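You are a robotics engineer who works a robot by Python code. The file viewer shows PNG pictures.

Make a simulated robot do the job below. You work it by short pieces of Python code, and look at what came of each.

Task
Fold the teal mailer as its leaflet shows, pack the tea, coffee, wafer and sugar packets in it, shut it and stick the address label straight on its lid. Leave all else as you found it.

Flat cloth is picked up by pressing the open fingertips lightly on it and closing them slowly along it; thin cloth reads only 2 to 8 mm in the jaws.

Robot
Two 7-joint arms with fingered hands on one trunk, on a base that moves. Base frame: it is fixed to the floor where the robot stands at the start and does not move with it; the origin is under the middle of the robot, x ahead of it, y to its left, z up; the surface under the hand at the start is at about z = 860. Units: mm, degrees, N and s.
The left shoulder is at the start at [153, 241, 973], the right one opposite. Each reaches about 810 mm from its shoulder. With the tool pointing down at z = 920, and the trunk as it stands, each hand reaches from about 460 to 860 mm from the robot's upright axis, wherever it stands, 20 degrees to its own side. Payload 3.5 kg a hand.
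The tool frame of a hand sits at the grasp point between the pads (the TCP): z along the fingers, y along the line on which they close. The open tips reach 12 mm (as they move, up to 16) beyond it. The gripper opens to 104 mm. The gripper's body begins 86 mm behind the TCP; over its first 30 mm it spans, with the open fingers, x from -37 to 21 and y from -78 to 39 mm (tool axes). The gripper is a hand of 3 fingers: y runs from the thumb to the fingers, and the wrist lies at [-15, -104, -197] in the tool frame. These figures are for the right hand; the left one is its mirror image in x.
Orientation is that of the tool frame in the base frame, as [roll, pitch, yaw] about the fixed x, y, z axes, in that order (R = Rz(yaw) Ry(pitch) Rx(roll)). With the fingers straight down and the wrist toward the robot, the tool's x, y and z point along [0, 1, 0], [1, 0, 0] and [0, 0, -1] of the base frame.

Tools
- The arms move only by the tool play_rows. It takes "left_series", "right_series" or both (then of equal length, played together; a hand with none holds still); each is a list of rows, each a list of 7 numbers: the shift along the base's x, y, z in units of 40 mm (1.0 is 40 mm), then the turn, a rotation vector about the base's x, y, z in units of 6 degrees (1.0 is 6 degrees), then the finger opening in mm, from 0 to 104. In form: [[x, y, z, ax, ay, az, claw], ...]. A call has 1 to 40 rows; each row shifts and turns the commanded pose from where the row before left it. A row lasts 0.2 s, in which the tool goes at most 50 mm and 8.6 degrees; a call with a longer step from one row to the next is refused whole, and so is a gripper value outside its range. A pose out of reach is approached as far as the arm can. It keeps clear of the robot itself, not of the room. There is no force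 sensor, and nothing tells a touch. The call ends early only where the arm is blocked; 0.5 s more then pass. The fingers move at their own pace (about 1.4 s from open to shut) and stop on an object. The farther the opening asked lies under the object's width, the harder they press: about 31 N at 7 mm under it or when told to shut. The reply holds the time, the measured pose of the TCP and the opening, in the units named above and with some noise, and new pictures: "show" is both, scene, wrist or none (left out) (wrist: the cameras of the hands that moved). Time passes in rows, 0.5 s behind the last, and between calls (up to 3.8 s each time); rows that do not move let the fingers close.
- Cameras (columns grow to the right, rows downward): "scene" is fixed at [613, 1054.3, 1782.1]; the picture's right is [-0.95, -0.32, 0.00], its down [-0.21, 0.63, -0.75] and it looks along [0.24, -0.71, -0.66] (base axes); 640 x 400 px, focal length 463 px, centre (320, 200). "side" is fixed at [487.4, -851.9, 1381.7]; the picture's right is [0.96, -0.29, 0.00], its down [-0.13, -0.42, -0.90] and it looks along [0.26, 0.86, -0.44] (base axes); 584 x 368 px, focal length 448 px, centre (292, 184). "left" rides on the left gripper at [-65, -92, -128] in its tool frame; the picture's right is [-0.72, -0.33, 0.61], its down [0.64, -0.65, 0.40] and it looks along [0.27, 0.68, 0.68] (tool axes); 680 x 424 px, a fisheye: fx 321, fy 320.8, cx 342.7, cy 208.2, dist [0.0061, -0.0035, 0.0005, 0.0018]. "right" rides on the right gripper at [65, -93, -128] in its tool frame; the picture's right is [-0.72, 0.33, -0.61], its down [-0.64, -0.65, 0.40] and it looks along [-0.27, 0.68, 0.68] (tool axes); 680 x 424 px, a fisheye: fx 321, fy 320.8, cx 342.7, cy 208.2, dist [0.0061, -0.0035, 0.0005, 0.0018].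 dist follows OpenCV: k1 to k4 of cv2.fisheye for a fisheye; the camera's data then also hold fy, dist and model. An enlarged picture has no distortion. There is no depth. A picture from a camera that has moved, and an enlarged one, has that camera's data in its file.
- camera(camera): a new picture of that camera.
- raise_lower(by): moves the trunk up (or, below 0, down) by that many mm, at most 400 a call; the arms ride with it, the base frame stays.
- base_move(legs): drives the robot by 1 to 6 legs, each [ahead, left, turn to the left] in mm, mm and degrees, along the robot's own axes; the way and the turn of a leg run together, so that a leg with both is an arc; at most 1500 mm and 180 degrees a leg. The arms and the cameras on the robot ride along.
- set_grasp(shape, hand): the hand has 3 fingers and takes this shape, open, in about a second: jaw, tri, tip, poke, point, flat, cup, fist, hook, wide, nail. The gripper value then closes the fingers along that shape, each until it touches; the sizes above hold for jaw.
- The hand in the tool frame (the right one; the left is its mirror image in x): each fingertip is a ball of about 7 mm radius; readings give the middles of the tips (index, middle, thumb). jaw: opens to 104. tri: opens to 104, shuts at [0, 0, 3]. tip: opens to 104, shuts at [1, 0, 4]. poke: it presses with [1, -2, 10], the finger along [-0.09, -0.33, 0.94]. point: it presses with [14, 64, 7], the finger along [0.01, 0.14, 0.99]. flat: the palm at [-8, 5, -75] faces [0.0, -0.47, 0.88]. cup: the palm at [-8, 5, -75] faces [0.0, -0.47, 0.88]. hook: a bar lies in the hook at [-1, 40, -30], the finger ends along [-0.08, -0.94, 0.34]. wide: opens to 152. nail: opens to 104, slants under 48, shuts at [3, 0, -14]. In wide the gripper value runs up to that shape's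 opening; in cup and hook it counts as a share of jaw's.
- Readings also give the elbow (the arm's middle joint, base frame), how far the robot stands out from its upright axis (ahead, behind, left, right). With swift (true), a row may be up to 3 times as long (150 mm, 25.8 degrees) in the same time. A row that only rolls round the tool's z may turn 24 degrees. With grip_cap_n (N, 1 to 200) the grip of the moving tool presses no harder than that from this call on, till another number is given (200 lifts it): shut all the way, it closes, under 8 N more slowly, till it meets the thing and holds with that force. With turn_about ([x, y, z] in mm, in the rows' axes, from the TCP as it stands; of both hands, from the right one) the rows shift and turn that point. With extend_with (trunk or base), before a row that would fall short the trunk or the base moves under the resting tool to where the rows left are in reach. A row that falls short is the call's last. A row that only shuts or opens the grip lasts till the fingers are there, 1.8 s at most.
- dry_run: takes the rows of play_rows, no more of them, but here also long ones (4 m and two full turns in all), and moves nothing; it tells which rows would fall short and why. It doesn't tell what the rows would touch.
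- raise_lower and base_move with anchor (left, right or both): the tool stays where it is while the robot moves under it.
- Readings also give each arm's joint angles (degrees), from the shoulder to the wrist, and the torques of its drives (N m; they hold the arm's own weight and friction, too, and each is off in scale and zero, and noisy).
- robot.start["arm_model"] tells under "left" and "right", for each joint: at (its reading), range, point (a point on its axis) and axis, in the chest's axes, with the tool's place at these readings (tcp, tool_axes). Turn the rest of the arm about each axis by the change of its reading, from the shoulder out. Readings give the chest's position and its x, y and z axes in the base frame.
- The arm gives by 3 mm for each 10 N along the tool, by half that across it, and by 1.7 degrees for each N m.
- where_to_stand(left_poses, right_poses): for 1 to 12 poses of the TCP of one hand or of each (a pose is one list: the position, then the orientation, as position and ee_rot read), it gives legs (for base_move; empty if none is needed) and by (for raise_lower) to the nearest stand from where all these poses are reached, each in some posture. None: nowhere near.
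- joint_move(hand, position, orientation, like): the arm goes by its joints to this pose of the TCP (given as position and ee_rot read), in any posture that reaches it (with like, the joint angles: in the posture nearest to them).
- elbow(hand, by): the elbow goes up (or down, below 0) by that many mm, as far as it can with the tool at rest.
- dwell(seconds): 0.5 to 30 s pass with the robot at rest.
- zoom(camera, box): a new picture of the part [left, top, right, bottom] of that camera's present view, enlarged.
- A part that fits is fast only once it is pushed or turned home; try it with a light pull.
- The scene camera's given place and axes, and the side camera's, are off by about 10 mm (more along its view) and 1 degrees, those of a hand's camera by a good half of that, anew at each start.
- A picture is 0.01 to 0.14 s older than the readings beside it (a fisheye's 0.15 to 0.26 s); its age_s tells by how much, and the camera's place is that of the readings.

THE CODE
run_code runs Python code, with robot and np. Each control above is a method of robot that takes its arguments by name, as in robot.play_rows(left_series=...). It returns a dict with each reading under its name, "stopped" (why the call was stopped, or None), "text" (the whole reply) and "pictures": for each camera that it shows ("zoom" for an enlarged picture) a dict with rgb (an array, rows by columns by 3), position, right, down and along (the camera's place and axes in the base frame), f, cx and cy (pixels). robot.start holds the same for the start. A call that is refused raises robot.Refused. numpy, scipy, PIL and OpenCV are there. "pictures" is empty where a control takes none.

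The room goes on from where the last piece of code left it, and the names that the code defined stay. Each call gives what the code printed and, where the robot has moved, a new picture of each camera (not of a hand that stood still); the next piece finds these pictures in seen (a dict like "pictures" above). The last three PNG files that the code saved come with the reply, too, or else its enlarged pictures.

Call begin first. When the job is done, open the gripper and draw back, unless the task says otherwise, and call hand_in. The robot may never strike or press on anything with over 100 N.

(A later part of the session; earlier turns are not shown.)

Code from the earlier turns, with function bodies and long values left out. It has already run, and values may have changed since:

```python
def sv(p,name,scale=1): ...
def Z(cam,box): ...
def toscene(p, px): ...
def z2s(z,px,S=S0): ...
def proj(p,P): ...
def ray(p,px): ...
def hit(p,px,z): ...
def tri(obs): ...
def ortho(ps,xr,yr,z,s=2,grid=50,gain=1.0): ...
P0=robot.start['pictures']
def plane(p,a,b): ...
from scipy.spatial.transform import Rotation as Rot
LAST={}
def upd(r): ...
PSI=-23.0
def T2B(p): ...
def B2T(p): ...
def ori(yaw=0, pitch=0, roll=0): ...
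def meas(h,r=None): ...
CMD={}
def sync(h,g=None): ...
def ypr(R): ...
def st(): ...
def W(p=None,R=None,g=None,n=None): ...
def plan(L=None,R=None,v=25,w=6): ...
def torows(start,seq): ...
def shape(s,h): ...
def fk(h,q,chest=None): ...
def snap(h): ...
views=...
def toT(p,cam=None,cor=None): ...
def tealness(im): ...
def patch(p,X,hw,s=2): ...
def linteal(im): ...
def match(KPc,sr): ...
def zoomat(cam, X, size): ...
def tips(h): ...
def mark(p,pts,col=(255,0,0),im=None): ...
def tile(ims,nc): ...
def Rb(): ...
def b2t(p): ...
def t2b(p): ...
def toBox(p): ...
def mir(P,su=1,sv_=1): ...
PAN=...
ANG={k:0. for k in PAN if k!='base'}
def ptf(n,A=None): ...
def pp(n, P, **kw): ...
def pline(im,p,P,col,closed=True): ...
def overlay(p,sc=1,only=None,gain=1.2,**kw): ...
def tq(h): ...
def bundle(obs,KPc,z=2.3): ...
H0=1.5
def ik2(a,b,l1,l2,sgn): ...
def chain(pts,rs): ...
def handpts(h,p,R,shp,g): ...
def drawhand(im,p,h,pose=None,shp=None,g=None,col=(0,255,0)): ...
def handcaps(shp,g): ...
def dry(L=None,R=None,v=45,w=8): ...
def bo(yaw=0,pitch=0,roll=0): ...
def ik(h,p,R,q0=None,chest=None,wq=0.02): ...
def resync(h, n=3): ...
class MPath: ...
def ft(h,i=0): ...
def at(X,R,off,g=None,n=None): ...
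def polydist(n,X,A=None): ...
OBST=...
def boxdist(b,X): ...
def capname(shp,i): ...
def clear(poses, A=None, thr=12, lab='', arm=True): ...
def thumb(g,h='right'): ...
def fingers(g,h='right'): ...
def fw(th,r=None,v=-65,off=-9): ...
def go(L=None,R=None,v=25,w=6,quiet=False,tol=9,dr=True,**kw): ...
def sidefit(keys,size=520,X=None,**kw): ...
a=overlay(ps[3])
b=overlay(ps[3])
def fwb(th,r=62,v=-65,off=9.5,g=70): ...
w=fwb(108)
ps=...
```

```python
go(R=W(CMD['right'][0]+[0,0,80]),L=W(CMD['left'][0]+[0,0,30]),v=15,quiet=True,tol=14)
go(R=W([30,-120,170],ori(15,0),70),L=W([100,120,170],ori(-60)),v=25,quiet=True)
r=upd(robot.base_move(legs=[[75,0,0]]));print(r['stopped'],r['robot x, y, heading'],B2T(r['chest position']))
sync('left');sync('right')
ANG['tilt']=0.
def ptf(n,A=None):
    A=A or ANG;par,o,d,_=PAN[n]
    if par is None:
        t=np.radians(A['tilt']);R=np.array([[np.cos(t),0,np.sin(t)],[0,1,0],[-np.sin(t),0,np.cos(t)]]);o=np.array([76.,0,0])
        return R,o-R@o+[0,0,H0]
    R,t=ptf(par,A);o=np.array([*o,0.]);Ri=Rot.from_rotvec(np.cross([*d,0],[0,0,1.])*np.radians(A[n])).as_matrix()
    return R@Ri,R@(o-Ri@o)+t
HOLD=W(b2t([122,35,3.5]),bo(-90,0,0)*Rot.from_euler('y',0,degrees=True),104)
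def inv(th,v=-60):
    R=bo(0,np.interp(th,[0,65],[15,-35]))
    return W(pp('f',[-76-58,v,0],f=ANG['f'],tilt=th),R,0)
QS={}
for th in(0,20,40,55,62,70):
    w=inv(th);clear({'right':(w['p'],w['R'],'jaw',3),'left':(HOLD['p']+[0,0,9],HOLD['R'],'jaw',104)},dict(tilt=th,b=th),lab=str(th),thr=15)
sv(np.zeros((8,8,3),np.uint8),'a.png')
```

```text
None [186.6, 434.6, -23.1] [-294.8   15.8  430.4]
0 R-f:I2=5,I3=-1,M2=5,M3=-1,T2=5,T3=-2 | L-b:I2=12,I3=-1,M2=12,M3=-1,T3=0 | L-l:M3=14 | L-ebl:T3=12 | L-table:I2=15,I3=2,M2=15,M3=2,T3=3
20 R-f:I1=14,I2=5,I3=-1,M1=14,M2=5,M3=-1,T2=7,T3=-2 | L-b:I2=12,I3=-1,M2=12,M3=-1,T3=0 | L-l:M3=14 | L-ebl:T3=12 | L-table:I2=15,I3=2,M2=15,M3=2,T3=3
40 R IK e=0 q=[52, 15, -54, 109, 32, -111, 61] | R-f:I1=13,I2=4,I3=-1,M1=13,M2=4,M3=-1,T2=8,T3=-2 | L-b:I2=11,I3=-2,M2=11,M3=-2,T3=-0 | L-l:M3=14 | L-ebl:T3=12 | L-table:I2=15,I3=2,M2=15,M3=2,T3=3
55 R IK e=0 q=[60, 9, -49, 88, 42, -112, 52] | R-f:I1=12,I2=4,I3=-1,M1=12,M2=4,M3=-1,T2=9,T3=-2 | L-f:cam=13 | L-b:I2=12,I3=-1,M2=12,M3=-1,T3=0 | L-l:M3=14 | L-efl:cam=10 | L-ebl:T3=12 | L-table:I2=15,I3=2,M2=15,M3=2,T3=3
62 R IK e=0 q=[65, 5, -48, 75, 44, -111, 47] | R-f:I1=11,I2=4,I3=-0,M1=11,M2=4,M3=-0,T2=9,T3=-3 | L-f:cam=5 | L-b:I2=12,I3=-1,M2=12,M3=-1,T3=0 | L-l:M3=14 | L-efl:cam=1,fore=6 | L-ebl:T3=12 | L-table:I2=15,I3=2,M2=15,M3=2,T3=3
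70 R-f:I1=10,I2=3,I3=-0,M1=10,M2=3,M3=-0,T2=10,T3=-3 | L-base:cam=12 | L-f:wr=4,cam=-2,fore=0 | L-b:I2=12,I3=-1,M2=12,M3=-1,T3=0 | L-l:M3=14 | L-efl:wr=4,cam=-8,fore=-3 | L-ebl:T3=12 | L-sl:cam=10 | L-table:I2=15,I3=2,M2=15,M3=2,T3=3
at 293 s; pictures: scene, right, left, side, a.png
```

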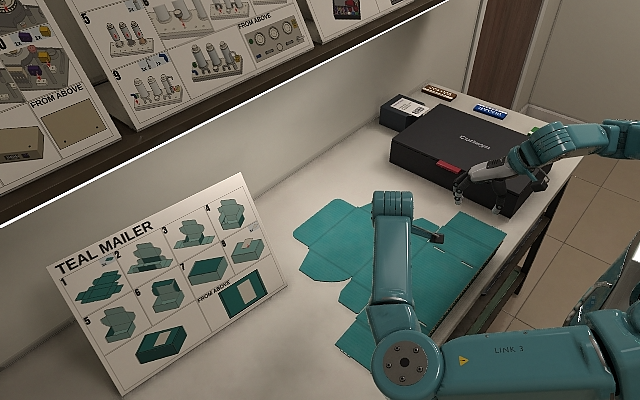

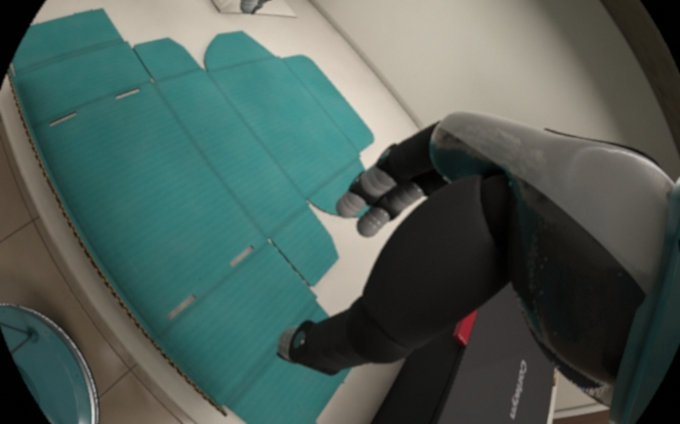

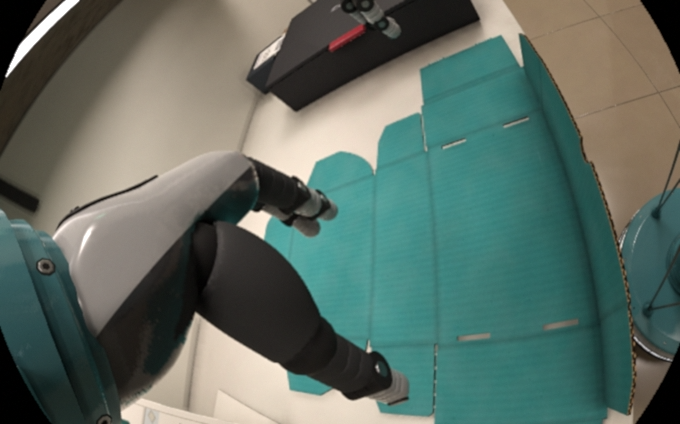

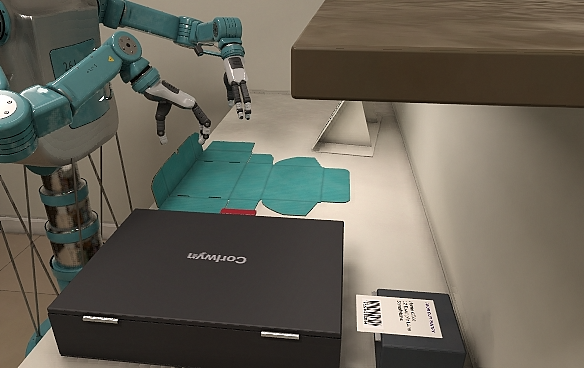

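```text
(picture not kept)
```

```python
Rh=Rb()*Rot.from_euler('y',8,degrees=True)*ori(-90)
HOLD=W(b2t([118,30,3.0]),Rh,104)
def inv(th,v=-60,g=0):
    R=bo(0,np.interp(th,[0,60],[14,-27]))
    return W(pp('f',[-76-58,v,0],f=ANG['f'],tilt=th),R,g)
QS={}
for th in(0,40,58):
    w=inv(th);clear({'right':(w['p'],w['R'],'jaw',3),'left':(HOLD['p']+[0,0,9],HOLD['R'],'jaw',104)},dict(tilt=th,b=th),lab=str(th),thr=10)
w=inv(0,g=40)
go(L=W(HOLD['p']+[0,0,110],HOLD['R'],104),R=W(w['p']+[0,0,70],w['R'],40),v=22,quiet=True)
go(L=W(HOLD['p']+[0,0,25]),R=w,v=15,quiet=True);resync('left',2);resync('right',1)
go(L=HOLD,R=w,v=6,quiet=True,tol=14);print(tq('left'))
go(R=W(g=0),quiet=True,grip_cap_n=15);upd(robot.dwell(seconds=0.5));st();print(LAST['right_fingertips'])
go(R=[inv(t) for t in(6,12,18,25)],v=6)
ANG.update(tilt=25,b=25);ps=look(X=b2t([30,0,60]),size=600);fit(ps,['tilt','b','f']);sv(tile([overlay(p) for p in ps[2:]],2),'a.png')
```

```text
0 R-f:I2=5,I3=-1,M2=5,M3=-1,T2=5,T3=-2 | L IK e=12 q=[68, -5, -55, 12, 89, -70, -85] | L-b:I3=-1,M2=9,M3=-3,T3=-0 | L-table:I3=2,M3=-0,T3=3
40 R IK e=0 q=[51, 15, -54, 111, 30, -111, 62] | R-f:I2=4,I3=-1,M2=4,M3=-1,T2=8,T3=-2 | L IK e=12 q=[68, -5, -55, 11, 89, -70, -85] | L-b:I3=-1,M2=9,M3=-3,T3=-0 | L-table:I3=2,M3=-0,T3=3
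58 R IK e=0 q=[60, 9, -49, 87, 40, -111, 51] | R-f:I2=3,I3=-0,M2=3,M3=-0,T2=9,T3=-3 | L IK e=12 q=[68, -5, -55, 11, 89, -70, -85] | L-b:I3=-1,M2=9,M3=-3,T3=-0 | L-table:I3=2,M3=-0,T3=3
DRY: right hand would fall short: row 6 (row 6: the arm would meet the robot's body; short by 6.0 mm and 1.0 degrees; the last pose is in reach with the trunk moved by 50.0 mm; with extend_with the robot looks for a place from which the rows are in reach)
left fingertips at the last pose, as now bent (base frame): [[685.0, 204.0, 970.0], [700.0, 196.0, 967.0], [736.0, 309.0, 972.0]]
right fingertips at the last pose, as now bent (base frame): [[532.0, 239.0, 995.0], [525.0, 224.0, 995.0], [453.0, 265.0, 975.0]]
Traceback (most recent call last):
  File "code37", line 11, in <module>
    go(L=W(HOLD['p']+[0,0,110],HOLD['R'],104),R=W(w['p']+[0,0,70],w['R'],40),v=22,quiet=True)
    ~~^^^^^^^^^^^^^^^^^^^^^^^^^^^^^^^^^^^^^^^^^^^^^^^^^^^^^^^^^^^^^^^^^^^^^^^^^^^^^^^^^^^^^^^
  File "code31", line 6, in go
    if not t.startswith('every row is in reach'): print('DRY:',t[:900]);raise RuntimeError('dry run failed')
                                                                        ^^^^^^^^^^^^^^^^^^^^^^^^^^^^^^^^^^^^
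RuntimeError: dry run failed
at 293 s; pictures: scene, side
```

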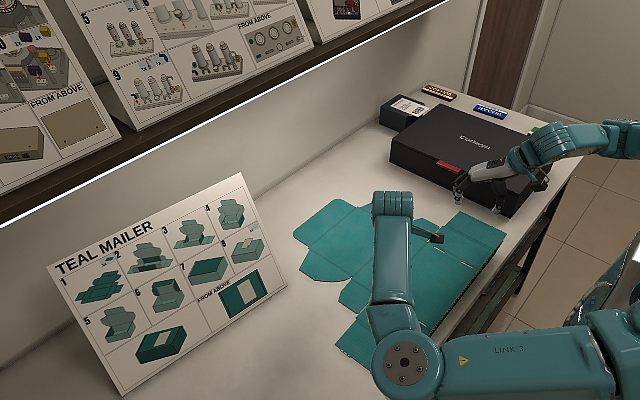

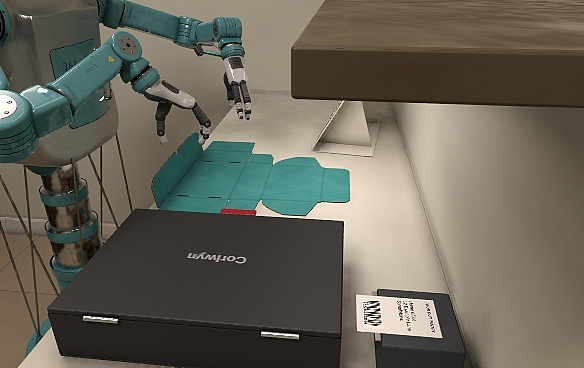

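```python
def bmove(legs,**kw):
    r=upd(robot.base_move(legs=legs,**kw));x,y,hd=r['robot x, y, heading'];print('base',r['stopped'],B2T([x,y,860])[:2],round(hd-PSI,1),'chest',B2T(r['chest position']))
    if not kw.get('anchor'): sync('left');sync('right')
def stand(a,b,hd,**kw):
    x,y,h0=LAST['robot x, y, heading'];p=B2T([x,y,860]);h0=h0-PSI
    d=Rot.from_euler('z',-h0,degrees=True).apply([a-p[0],b-p[1],0]);legs=[]
    if np.linalg.norm(d)>4: legs.append([float(d[0]),float(d[1]),0])
    if abs(hd-h0)>0.7: legs.append([0,0,float(hd-h0)])
    if legs: bmove(legs,**kw)
stand(-345,40,-16)
QS={}
for th in(0,40,58):
    w=inv(th);clear({'right':(w['p'],w['R'],'jaw',3),'left':(HOLD['p']+[0,0,9],HOLD['R'],'jaw',104)},dict(tilt=th,b=th),lab=str(th),thr=1)
w=inv(0,g=40)
dry(L=[W(HOLD['p']+[0,0,80],HOLD['R'],104),HOLD],R=[W(w['p']+[0,0,55],w['R'],40),w,inv(20),inv(40),inv(58)])
```

```text
base None [-344.4   37.9] -15.7 chest [-320.7   34.4  429.6]
0 R-f:I3=-1,M3=-1,T3=-2 | L-b:I3=-1,M3=-3,T3=-0 | L-table:M3=-0
40 R-f:I3=-1,M3=-1,T3=-2 | L-b:I3=-1,M3=-3,T3=-0 | L-table:M3=-0
58 R-f:I3=-0,M3=-0,T3=-3 | L-b:I3=-1,M3=-3,T3=-0 | L-table:M3=-0
every row is in reach
left fingertips at the last pose, as now bent (base frame): [[684.0, 204.0, 862.0], [699.0, 197.0, 859.0], [735.0, 310.0, 863.0]]
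right fingertips at the last pose, as now bent (base frame): [[640.0, 193.0, 1006.0], [634.0, 177.0, 1006.0], [567.0, 217.0, 1044.0]]
at 295 s; pictures: scene, right, left, side
```

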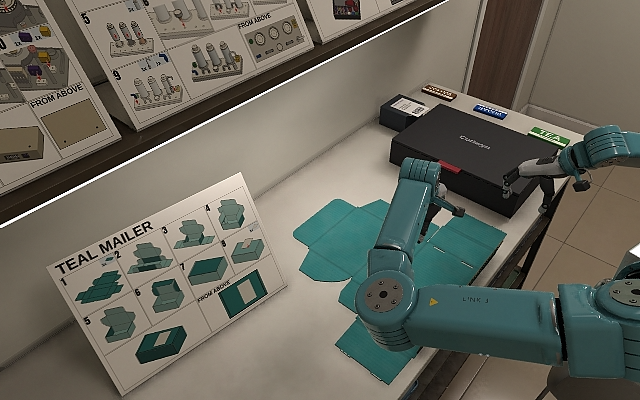

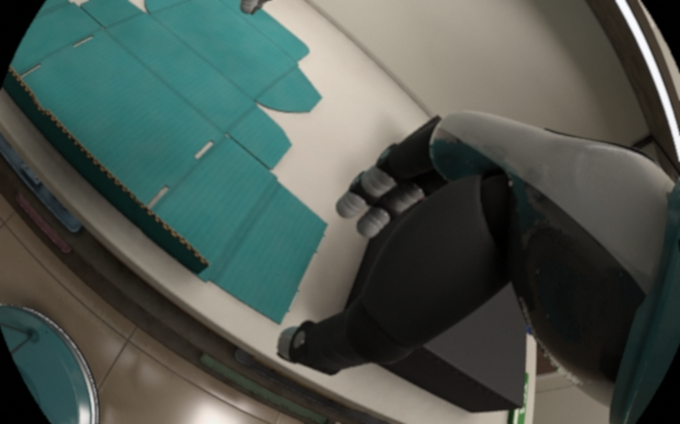

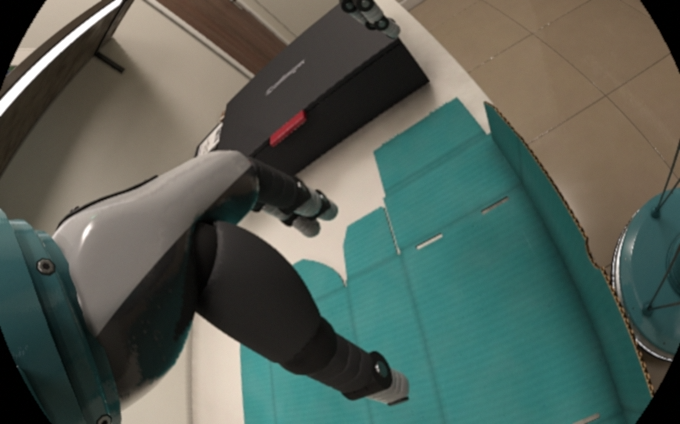

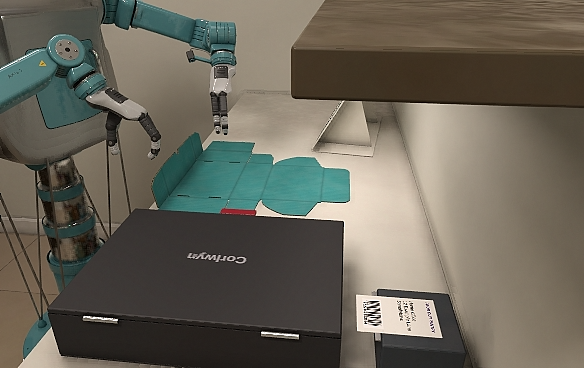

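```python
w=inv(0,g=40);HOLD['p'][2]=4.5
go(L=W(HOLD['p']+[0,0,80],HOLD['R'],104),R=W(w['p']+[0,0,60],w['R'],40),v=22,quiet=True)
resync('left',2);resync('right',1)
go(L=W(HOLD['p']+[0,0,25]),R=w,v=15,quiet=True)
go(L=HOLD,R=w,v=6,quiet=True,tol=14);print(tq('left'))
go(R=W(g=0),quiet=True,grip_cap_n=15);upd(robot.dwell(seconds=0.5));st();print(LAST['right_fingertips'])
go(R=[inv(t) for t in(6,12,18,25)],v=6)
ANG.update(tilt=25,b=25);ps=look(X=b2t([30,0,60]),size=600);fit(ps,['tilt','b','f']);sv(tile([overlay(p) for p in ps[2:]],2),'a.png')
```

```text
[ 6.7  0.2  0.1  0.8 -1.3  0.7 -0.1]
L [235.4  57.2  13.2] ypr [-90.1   2.3  -7.6] gap 104.1 jaw | err [1.3 2.1 8.7] 2.3deg | q [ 61  20 -58  36  98 -68 -73]
R [ 32.3 -32.9  59.7] ypr [ 0.5 14.5 -0.2] gap 0.1 jaw | err [-0.4  3.5  0.8] 0.5deg | q [ 42  17 -84 116  -9 -85  72]
[[6.6, 6.8, 4.1], [-12.4, 6.7, 3.4], [0.5, -6.0, 2.9]]
L [236.3  56.   13.7] ypr [-90.1   2.2  -7.4] gap 97.4 jaw | err [2.2 0.9 9.2] 2.3deg | q [ 61  20 -58  37  98 -68 -73]
R [ 70.8 -35.4 120.9] ypr [ 0.5 -2.6  0. ] gap 0.1 jaw | err [-1.1  0.7 -0.3] 0.5deg | q [ 54   9 -69 106  22 -94  60]
fit {'x': 117.1, 'y': 22.4, 'yaw': 0.7, 'tilt': 24.3, 'b': 24.5, 'f': 86.4} med 0.68 [68, 177, 216, 236]
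at 309 s; pictures: scene, right, left, side, a.png
```

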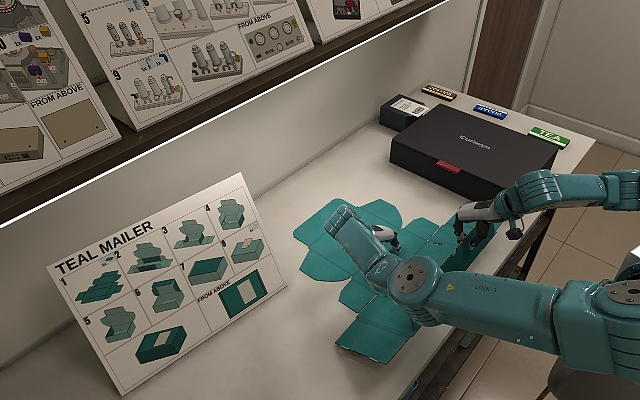

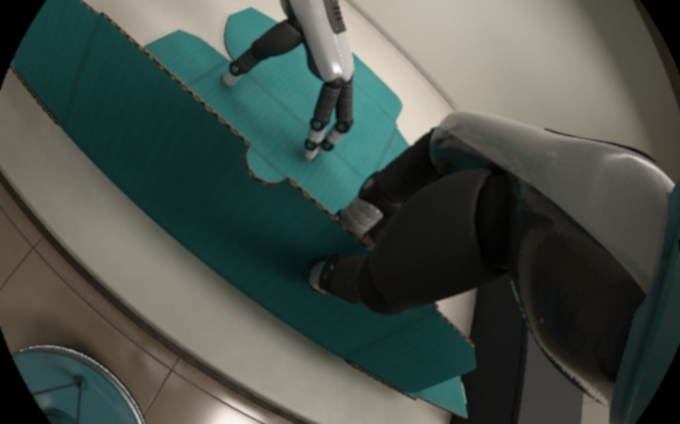

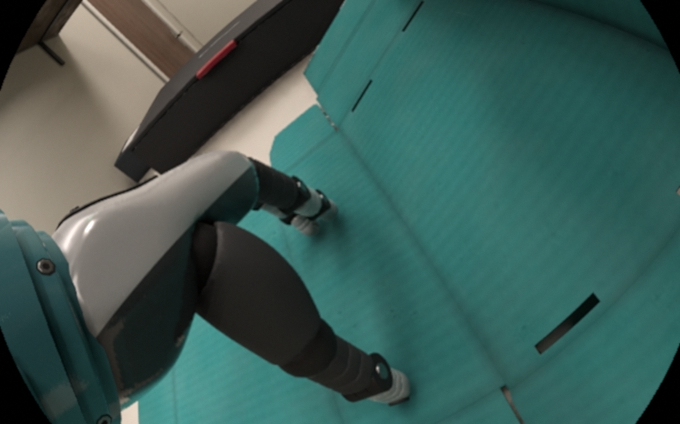

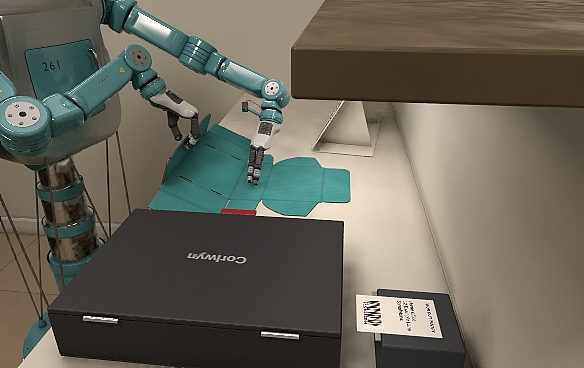

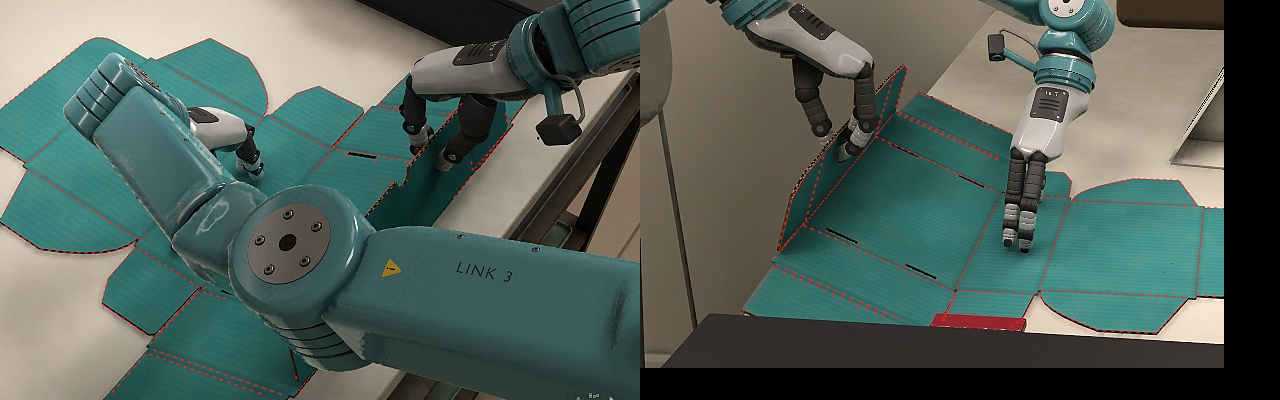

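```python
ims=[]
for ths in((32,39,45),(50,55,59)):
    go(R=[inv(t) for t in ths],v=6,quiet=True)
    ANG.update(tilt=ths[-1],b=ths[-1]);ps=look(X=b2t([50,0,100]),size=560);fit(ps,['tilt','b','f']);ims.append(overlay(ps[3]));print(tq('right'),LAST['right_fingertips'])
    clear({h:(*meas(h),'jaw',LAST[h+'_finger_gap']) for h in('left','right')},thr=20)
sv(tile(ims,2),'a.png')
```

```text
fit {'x': 117.7, 'y': 20.6, 'yaw': 0.9, 'tilt': 44.5, 'b': 44.6, 'f': 87.3} med 0.74 [78, 166, 205, 208]
[13.  -2.4  4.8  4.  -0.5  0.8  0.1] [[6.6, 6.8, 4.1], [-10.1, 6.4, 3.4], [0.5, -6.3, 3.0]]
 L-b:I2=14,I3=2,M2=12,M3=-0,T2=14,T3=-1 | L-l:M3=17 | L-ebl:T3=19 | L-table:I2=17,I3=5,M2=15,M3=3,T2=18,T3=2 | R-f:I1=7,I2=-3,I3=-6,M1=7,M2=-3,M3=-6,T2=12,T3=-0
fit {'x': 117.6, 'y': 20.9, 'yaw': 0.9, 'tilt': 58.6, 'b': 58.9, 'f': 85.6} med 0.54 [88, 141, 216, 226]
[13.1 -0.6  3.4  2.8 -0.5  1.2  0.1] [[6.6, 6.8, 4.1], [-10.1, 6.4, 3.4], [0.9, -6.5, 2.8]]
 L-f:cam=10 | L-b:I2=15,I3=3,M2=12,M3=0,T2=15,T3=-0 | L-l:M3=17 | L-efl:cam=7,fore=16 | L-table:I2=18,I3=6,M2=16,M3=4,T2=18,T3=3 | R-f:I1=8,I2=0,I3=-3,M1=8,M2=0,M3=-3,T2=9,T3=-4
at 318 s; pictures: scene, right, side, a.png
```

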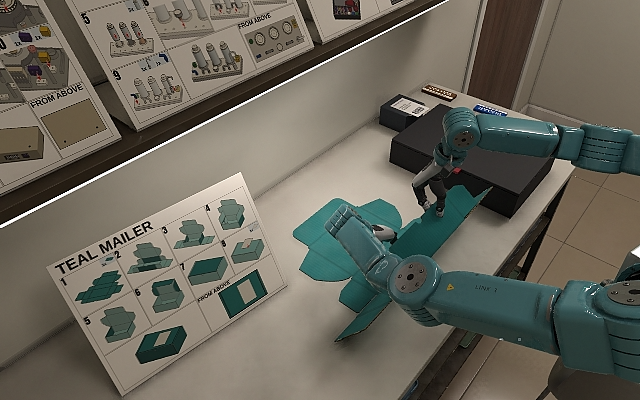

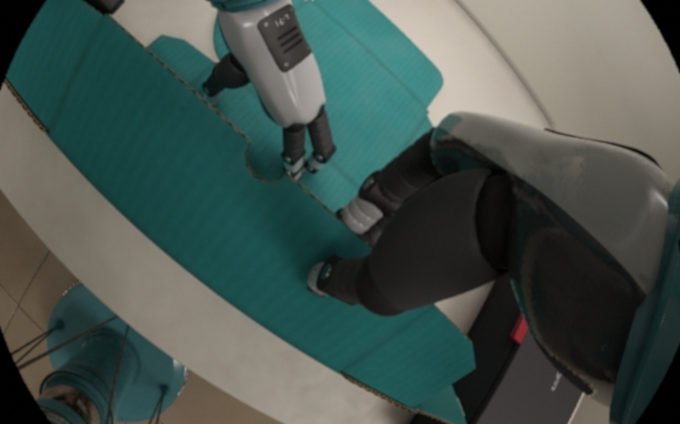

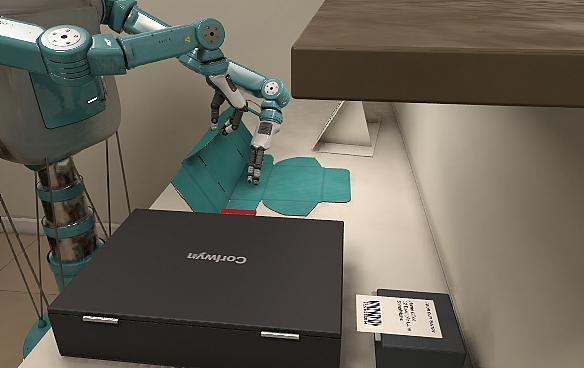

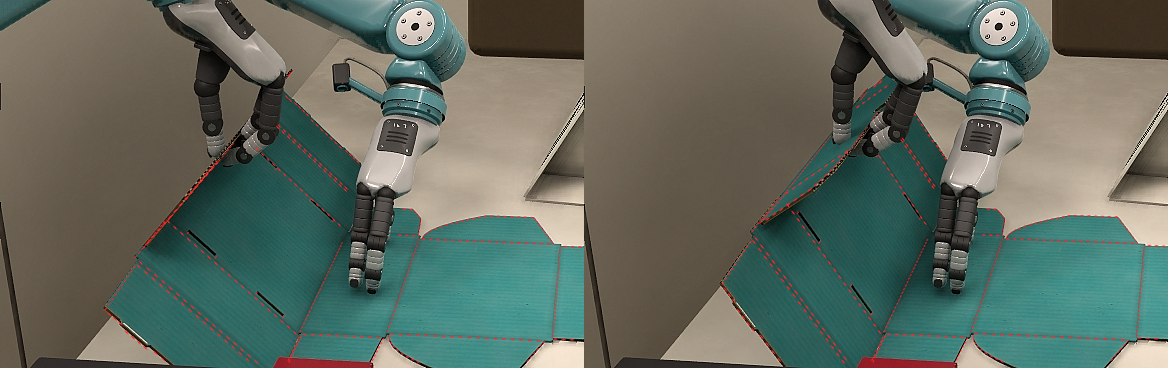

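```python
go(R=[inv(t) for t in (52,45,38,31)],v=7,quiet=True)
go(L=[W(HOLD['p']+[0,0,25]),W(HOLD['p']+[0,10,100]),W([170,220,190],ori(-60))],v=15,quiet=True,tol=14)
go(R=[inv(t) for t in (24,16,8,2,0)],v=7,quiet=True)
ANG.update(tilt=0,b=27);ps=look(X=b2t([90,0,60]),size=650);fit(ps,['tilt','b','f','l'],radii=(20,12,6,3));sv(tile([overlay(p) for p in ps[2:]],2),'a.png')
```

```text
fit {'x': 122.0, 'y': 22.1, 'yaw': 0.6, 'tilt': -0.3, 'b': 30.0, 'f': 85.6, 'l': -1.5} med 0.44 [277, 203, 221, 328]
at 332 s; pictures: scene, right, left, side, a.png
```

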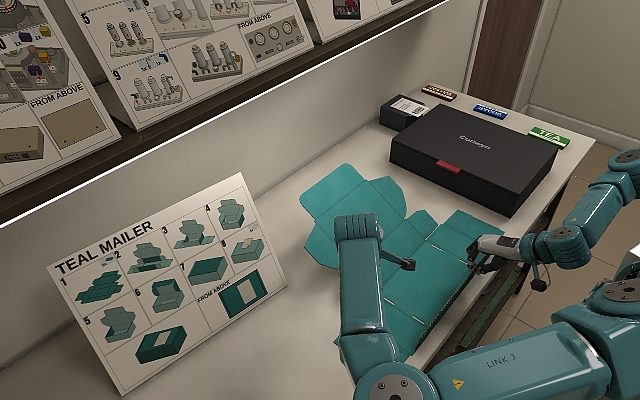

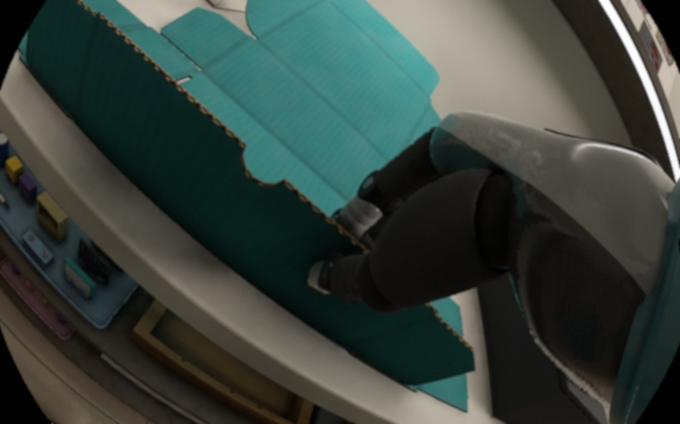

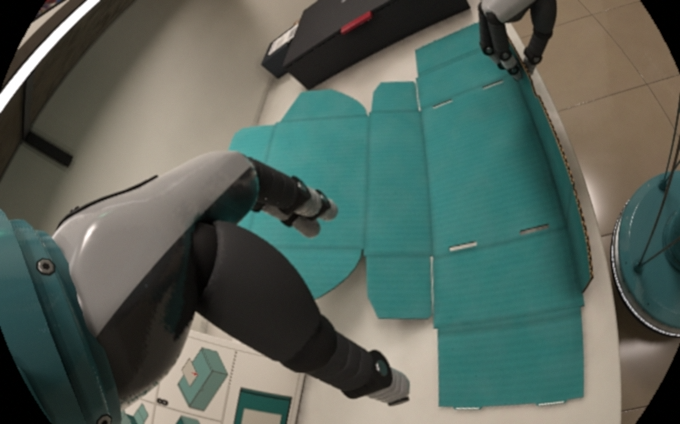

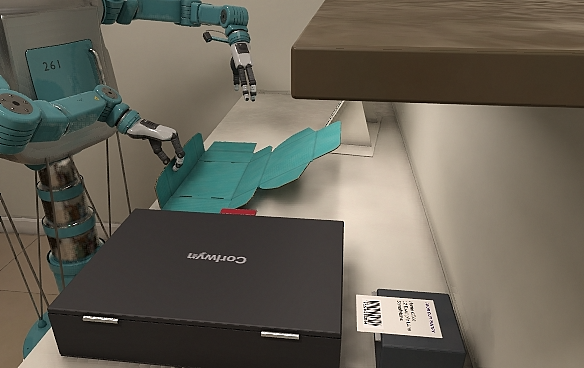

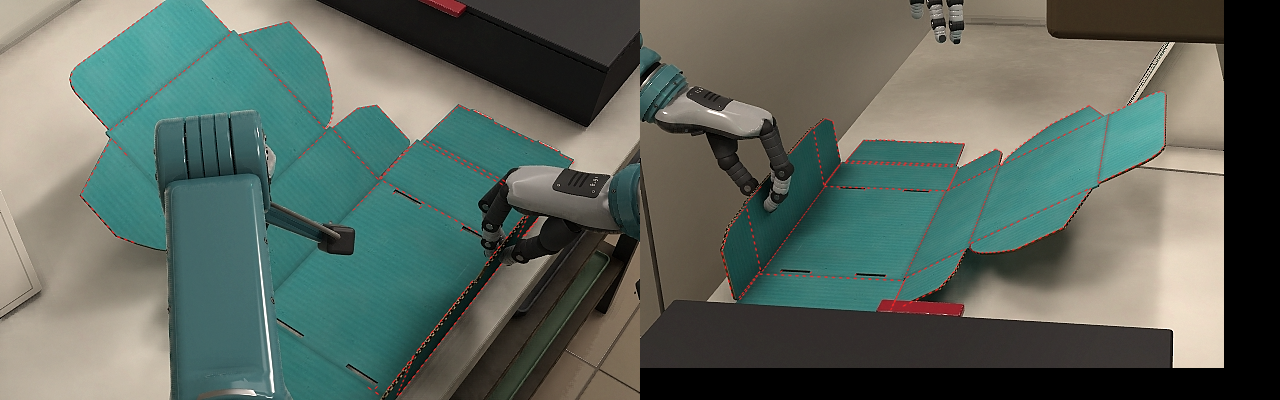

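```python
ANG['tilt']=0
go(R=W(g=50),quiet=True);go(R=W(CMD['right'][0]+[8,0,60]),v=12,quiet=True)
def holdR(u,v,yaw=80,z=4.5,g=104): return W(b2t([u,v,z]),bo(yaw),g)
def bw(th,k=1.,uf=258,v=142,off=-9.5,g=70):
    # th: back wall angle; elastic lag of lid and wing scaled by k
    A=dict(b=th,l=16*k,wl=9*k)
    R=bo(np.interp(th,[30,120],[-5,-20]),np.interp(th,[30,60,90,125],[-32,-12,5,20]))
    return at(pp('wl',[uf,v,off],**A),R,fingers(g,'left'),g),A
QS={};Hh=holdR(-25,-50)
for th,k in((30,0),(40,.5),(60,1),(80,1),(95,1)):
    w,A=bw(th,k);clear({'left':(w['p'],w['R'],'jaw',w['g']),'right':(Hh['p']+[0,0,9],Hh['R'],'jaw',104)},A,lab=str(th),thr=12)
ps=look(X=b2t([90,0,60]),size=650);fit(ps,['tilt','b','f','l'],radii=(20,12,6,3));sv(overlay(ps[3]),'a.png')
```

```text
30 L IK e=6 q=[83, 13, -73, 12, 72, -76, 10] | L-l:I1=9,I2=10 | L-wl:I1=-3,I2=-6,I3=0,M1=6,M2=-2,M3=1 | R-base:I3=-1,M3=-1,T3=1 | R-sr:T3=4 | R-table:I3=3,M3=3,T3=4
40 L-l:I1=9,I2=11 | L-wl:I1=0,I2=-1,I3=-1,M1=9,M2=4,M3=2 | R-base:I3=-1,M3=-1,T3=1 | R-sr:T3=4 | R-table:I3=3,M3=3,T3=4
60 L-l:I1=10 | L-wl:I1=6,I2=4,I3=-2,M2=10,M3=4 | R-base:I3=-1,M3=-1,T3=1 | R-sr:T3=4 | R-table:I3=3,M3=3,T3=4
80 L-wl:I1=10,I2=5,I3=-2,M2=12,M3=4 | R-base:I3=-1,M3=-1,T3=1 | R-sr:T3=4 | R-table:I3=3,M3=3,T3=4
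95 L IK e=0 q=[62, 72, -74, 142, 31, -75, 76] | L-wl:I2=6,I3=-3,M3=4 | R-base:I3=-1,M3=-1,T3=1 | R-sr:T3=4 | R-wr:wr=9,fore=6 | R-table:I3=3,M3=3,T3=4
fit {'x': 122.2, 'y': 21.6, 'yaw': 0.6, 'tilt': -0.3, 'b': 30.0, 'f': 84.7, 'l': -1.4} med 0.47 [320, 258, 225, 325]
at 336 s; pictures: scene, right, side, a.png
```

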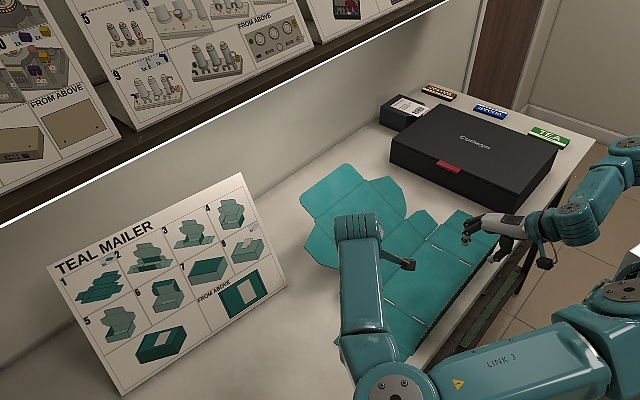

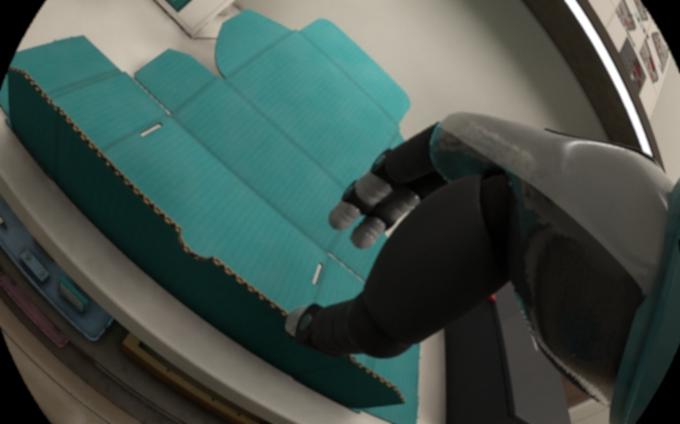

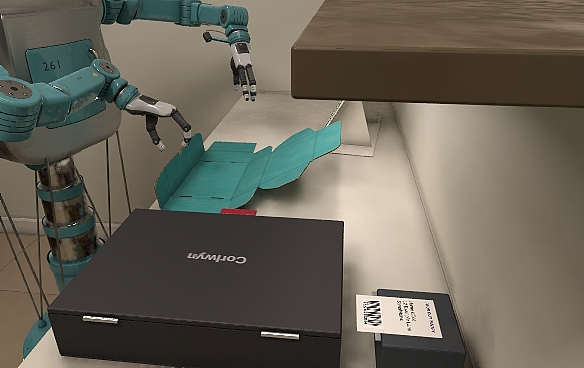

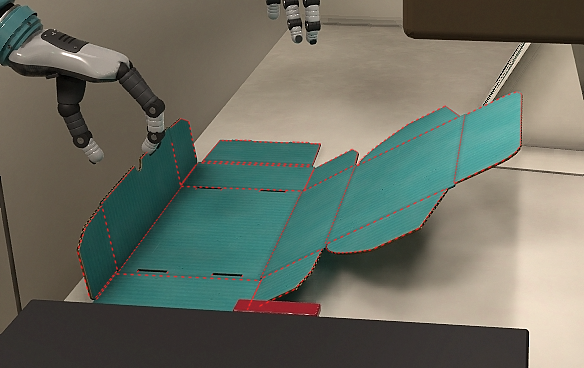

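```python
def bw(th,k=1.,v=143,off=-9.5):
    A=dict(b=th,l=16*k-1.5*(1-k),wl=9*k);g=np.interp(th,[30,70],[45,60]);uf=np.interp(th,[30,60],[268,260])
    R=bo(np.interp(th,[30,60,120],[-10,-10,-25]),np.interp(th,[30,60,90,125],[-22,-12,0,15]))
    return at(pp('wl',[uf,v,off],**A),R,fingers(g,'left'),g),A
QS={};Hh=holdR(-30,-42)
for th,k,v,off in((30,0,205,-16),(30,0,170,-16),(30,0,143,-16),(30,0,143,-9.5),(40,.5,143,-9.5),(60,1,143,-9.5),(80,1,143,-9.5),(90,1,143,-9.5)):
    w,A=bw(th,k,v,off);clear({'left':(w['p'],w['R'],'jaw',w['g'])},A,lab=str(th),thr=12)
clear({'left':(w['p'],w['R'],'jaw',w['g']),'right':(Hh['p']+[0,0,9],Hh['R'],'jaw',104)},A,thr=12)
w=bw(30,0,215,-16)[0]
dry(L=[W(w['p']+[-20,10,70],w['R'],45),w,bw(30,0,143,-16)[0],bw(45,.7)[0],bw(60)[0],bw(75)[0],bw(90)[0]],R=[W(Hh['p']+[0,0,110],Hh['R'],104),Hh])
```

```text
30 L-leaflet:M1=9,M2=11,M3=10,pa=-14,pa=-7,pa=8,wr=-4,fore=-20
30 L-wl:I2=7,I3=6,M3=8 | L-leaflet:fore=5
30 L-l:I1=8,I2=10 | L-k:I1=12 | L-wl:I1=6,I2=3,I3=6,M2=9,M3=8
30 L-l:I1=7,I2=8 | L-wl:I1=5,I2=-3,I3=-0,M2=3,M3=1
40 L-l:I1=9,I2=10 | L-wl:I1=5,I2=1,I3=-1,M2=6,M3=2
60 L-wl:I1=9,I2=5,I3=-2,M2=11,M3=3
80 L-wl:I2=6,I3=-3,M3=4
90 L-wl:I2=6,I3=-3,M3=4
 L-wl:I2=6,I3=-3,M3=4 | R-base:I3=-0,M3=-0,T3=2 | R-sr:T3=10 | R-table:I3=3,M3=3,T3=4
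every row is in reach
left fingertips at the last pose, as now bent (base frame): [[709.0, 364.0, 1043.0], [721.0, 377.0, 1042.0], [623.0, 444.0, 1044.0]]
right fingertips at the last pose, as now bent (base frame): [[565.0, 274.0, 861.0], [580.0, 264.0, 861.0], [536.0, 215.0, 862.0]]
at 336 s; pictures: scene, side
```

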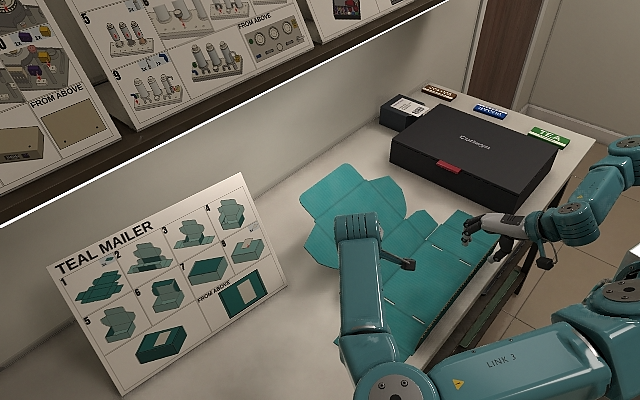

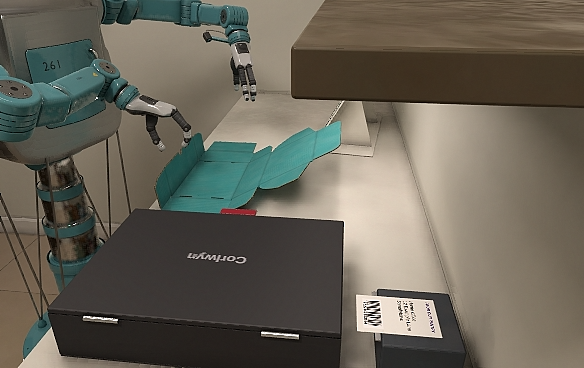

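```python
s0=toT(P0['scene'],'scene')
Xl,e=tri([(s0,(240.9,172)),(toT(views[0]),(242,128))]);print('leaflet top right',Xl,e,hit(s0,(288.5,287),0))
assert Xl[0]>440
OBST['leaflet']=(np.array([360,262,0.]),np.array([620,760,60.]));OBST['leaf2']=(np.array([390,255,60.]),np.array([620,760,160.]));OBST['leaf3']=(np.array([430,250,160.]),np.array([620,760,290.]))
w=bw(30,0,203,-17)[0]
go(L=W(w['p']+[-25,0,70],w['R'],45),R=W(Hh['p']+[0,0,120],Hh['R'],104),v=22,quiet=True)
resync('left',2);resync('right',1)
go(L=w,R=W(Hh['p']+[0,0,25]),v=15,quiet=True)
go(L=bw(30,0,143,-17)[0],R=Hh,v=8,tol=14);print(tq('right'))
go(L=[bw(30,0)[0],bw(35,.3)[0],bw(42,.6)[0]],v=7,quiet=True)
ANG.update(b=42,l=8,wl=5);ps=look(X=b2t([110,0,100]),size=650);fit(ps,['b','l','wl','k']);sv(tile([overlay(p) for p in ps[1::2]],2),'a.png')
```

```text
leaflet top right [519.4 234.  261.2] [0.0038391979217363495, 0.00383919792167776] [368.4 256.6   0. ]
L [344.5 169.6  95.3] ypr [ -9.4 -21.9   0.1] gap 44.4 jaw | err [-1.8  0.6 -0.2] 0.1deg | q [ 76  21 -62  29  61 -71  12]
R [ 94.3 -18.1  12.1] ypr [80.6  1.5 -0.2] gap 101.2 jaw | err [1.7 2.7 7.6] 1.5deg | q [  74    9 -104   67  110  -38  -54]
[ 6.8 -0.6  0.7  1.1 -0.2 -0.3 -0. ]
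fit {'x': 122.5, 'y': 22.0, 'yaw': 0.6, 'b': 48.3, 'l': 2.5, 'wl': -0.3, 'k': 0.0} med 0.58 [116, 112, 151, 268]
at 349 s; pictures: scene, right, left, side, a.png
```

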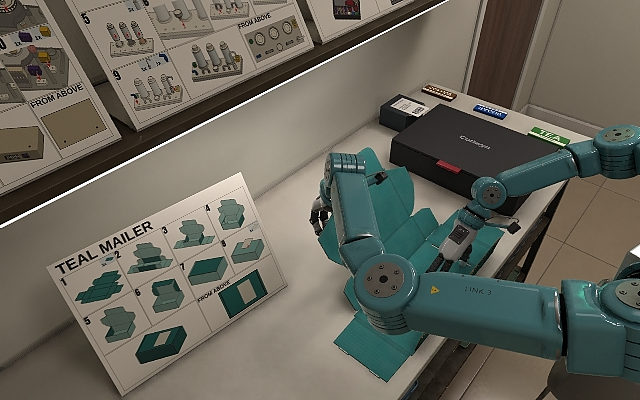

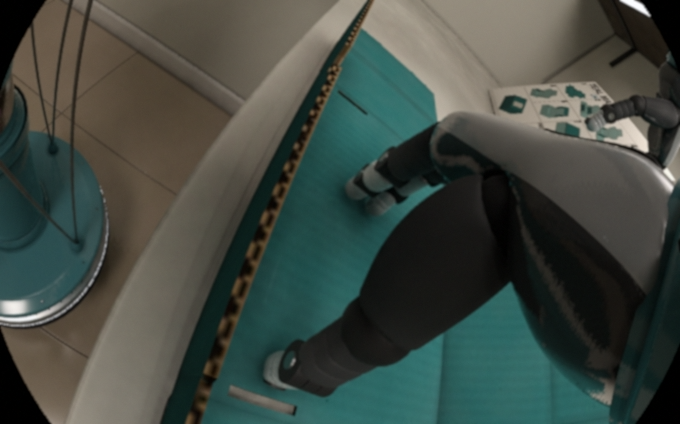

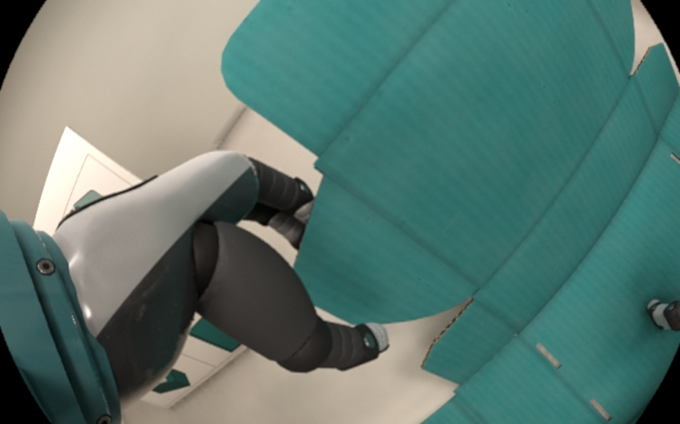

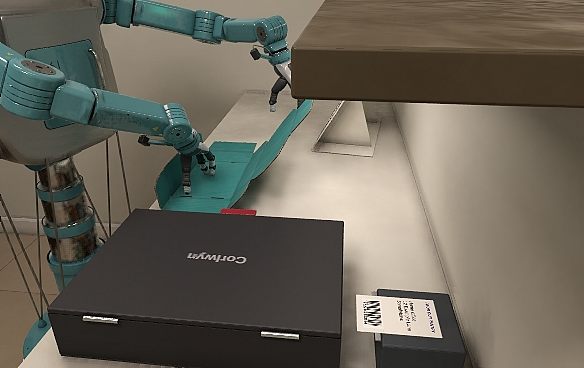

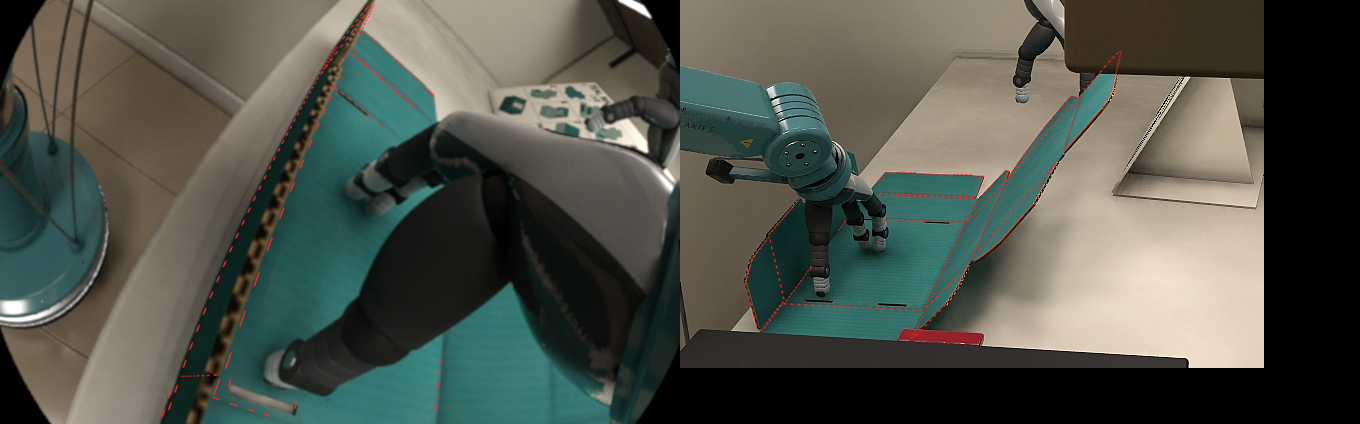

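```python
def bw(th,l=4,wl=1,v=143,off=-10.5):
    A=dict(b=th,l=l,wl=wl);g=np.interp(th,[30,70],[45,60]);uf=np.interp(th,[30,60],[268,260])
    R=bo(np.interp(th,[30,60,120],[-10,-10,-30]),np.interp(th,[30,60,90,125],[-22,-14,-3,10]))
    return at(pp('wl',[uf,v,off],**A),R,fingers(g,'left'),g),A
QS={}
for th in(85,95,100):
    w,A=bw(th);clear({'left':(w['p'],w['R'],'jaw',w['g']),'right':(*meas('right'),'jaw',104)},A,lab=str(th),thr=25)
go(L=[bw(t)[0] for t in(54,61,68,75,82,89,95)],v=9,quiet=True)
ANG.update(b=95,l=4,wl=1);ps=look(X=b2t([60,0,120]),size=650);fit(ps,['b','l','wl','k']);sv(tile([overlay(p) for p in ps[2:]],2),'a.png')
```

```text
85 L-l:I1=16,I2=19,I3=20 | L-k:I1=15,I2=23,pa=21 | L-wl:I1=13,I2=7,I3=-1,M1=22,M2=13,M3=5 | R-base:I2=13,I3=0,M2=13,M3=0,T2=15,T3=-1 | R-sr:T2=22,T3=9 | R-table:I2=16,I3=3,M2=16,M3=3,T2=17,T3=2
95 L-l:I1=19,I2=19,I3=21 | L-k:I1=20,pa=24 | L-wl:I1=16,I2=7,I3=-1,M2=14,M3=5 | R-base:I2=13,I3=0,M2=13,M3=0,T2=15,T3=-1 | R-sr:T2=22,T3=9 | R-table:I2=16,I3=3,M2=16,M3=3,T2=17,T3=2
100 L-l:I1=21,I2=19,I3=21 | L-k:I1=23 | L-wl:I1=17,I2=7,I3=-2,M2=15,M3=5 | R-base:I2=13,I3=0,M2=13,M3=0,T2=15,T3=-1 | R-l:fore=24 | R-sr:T2=22,T3=9 | R-wr:wr=22,fore=18 | R-table:I2=16,I3=3,M2=16,M3=3,T2=17,T3=2
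fit {'x': 121.8, 'y': 23.0, 'yaw': 0.8, 'b': 92.7, 'l': 7.5, 'wl': 2.2, 'k': -0.8} med 0.86 [257, 138, 169, 274]
at 357 s; pictures: scene, left, side, a.png
```

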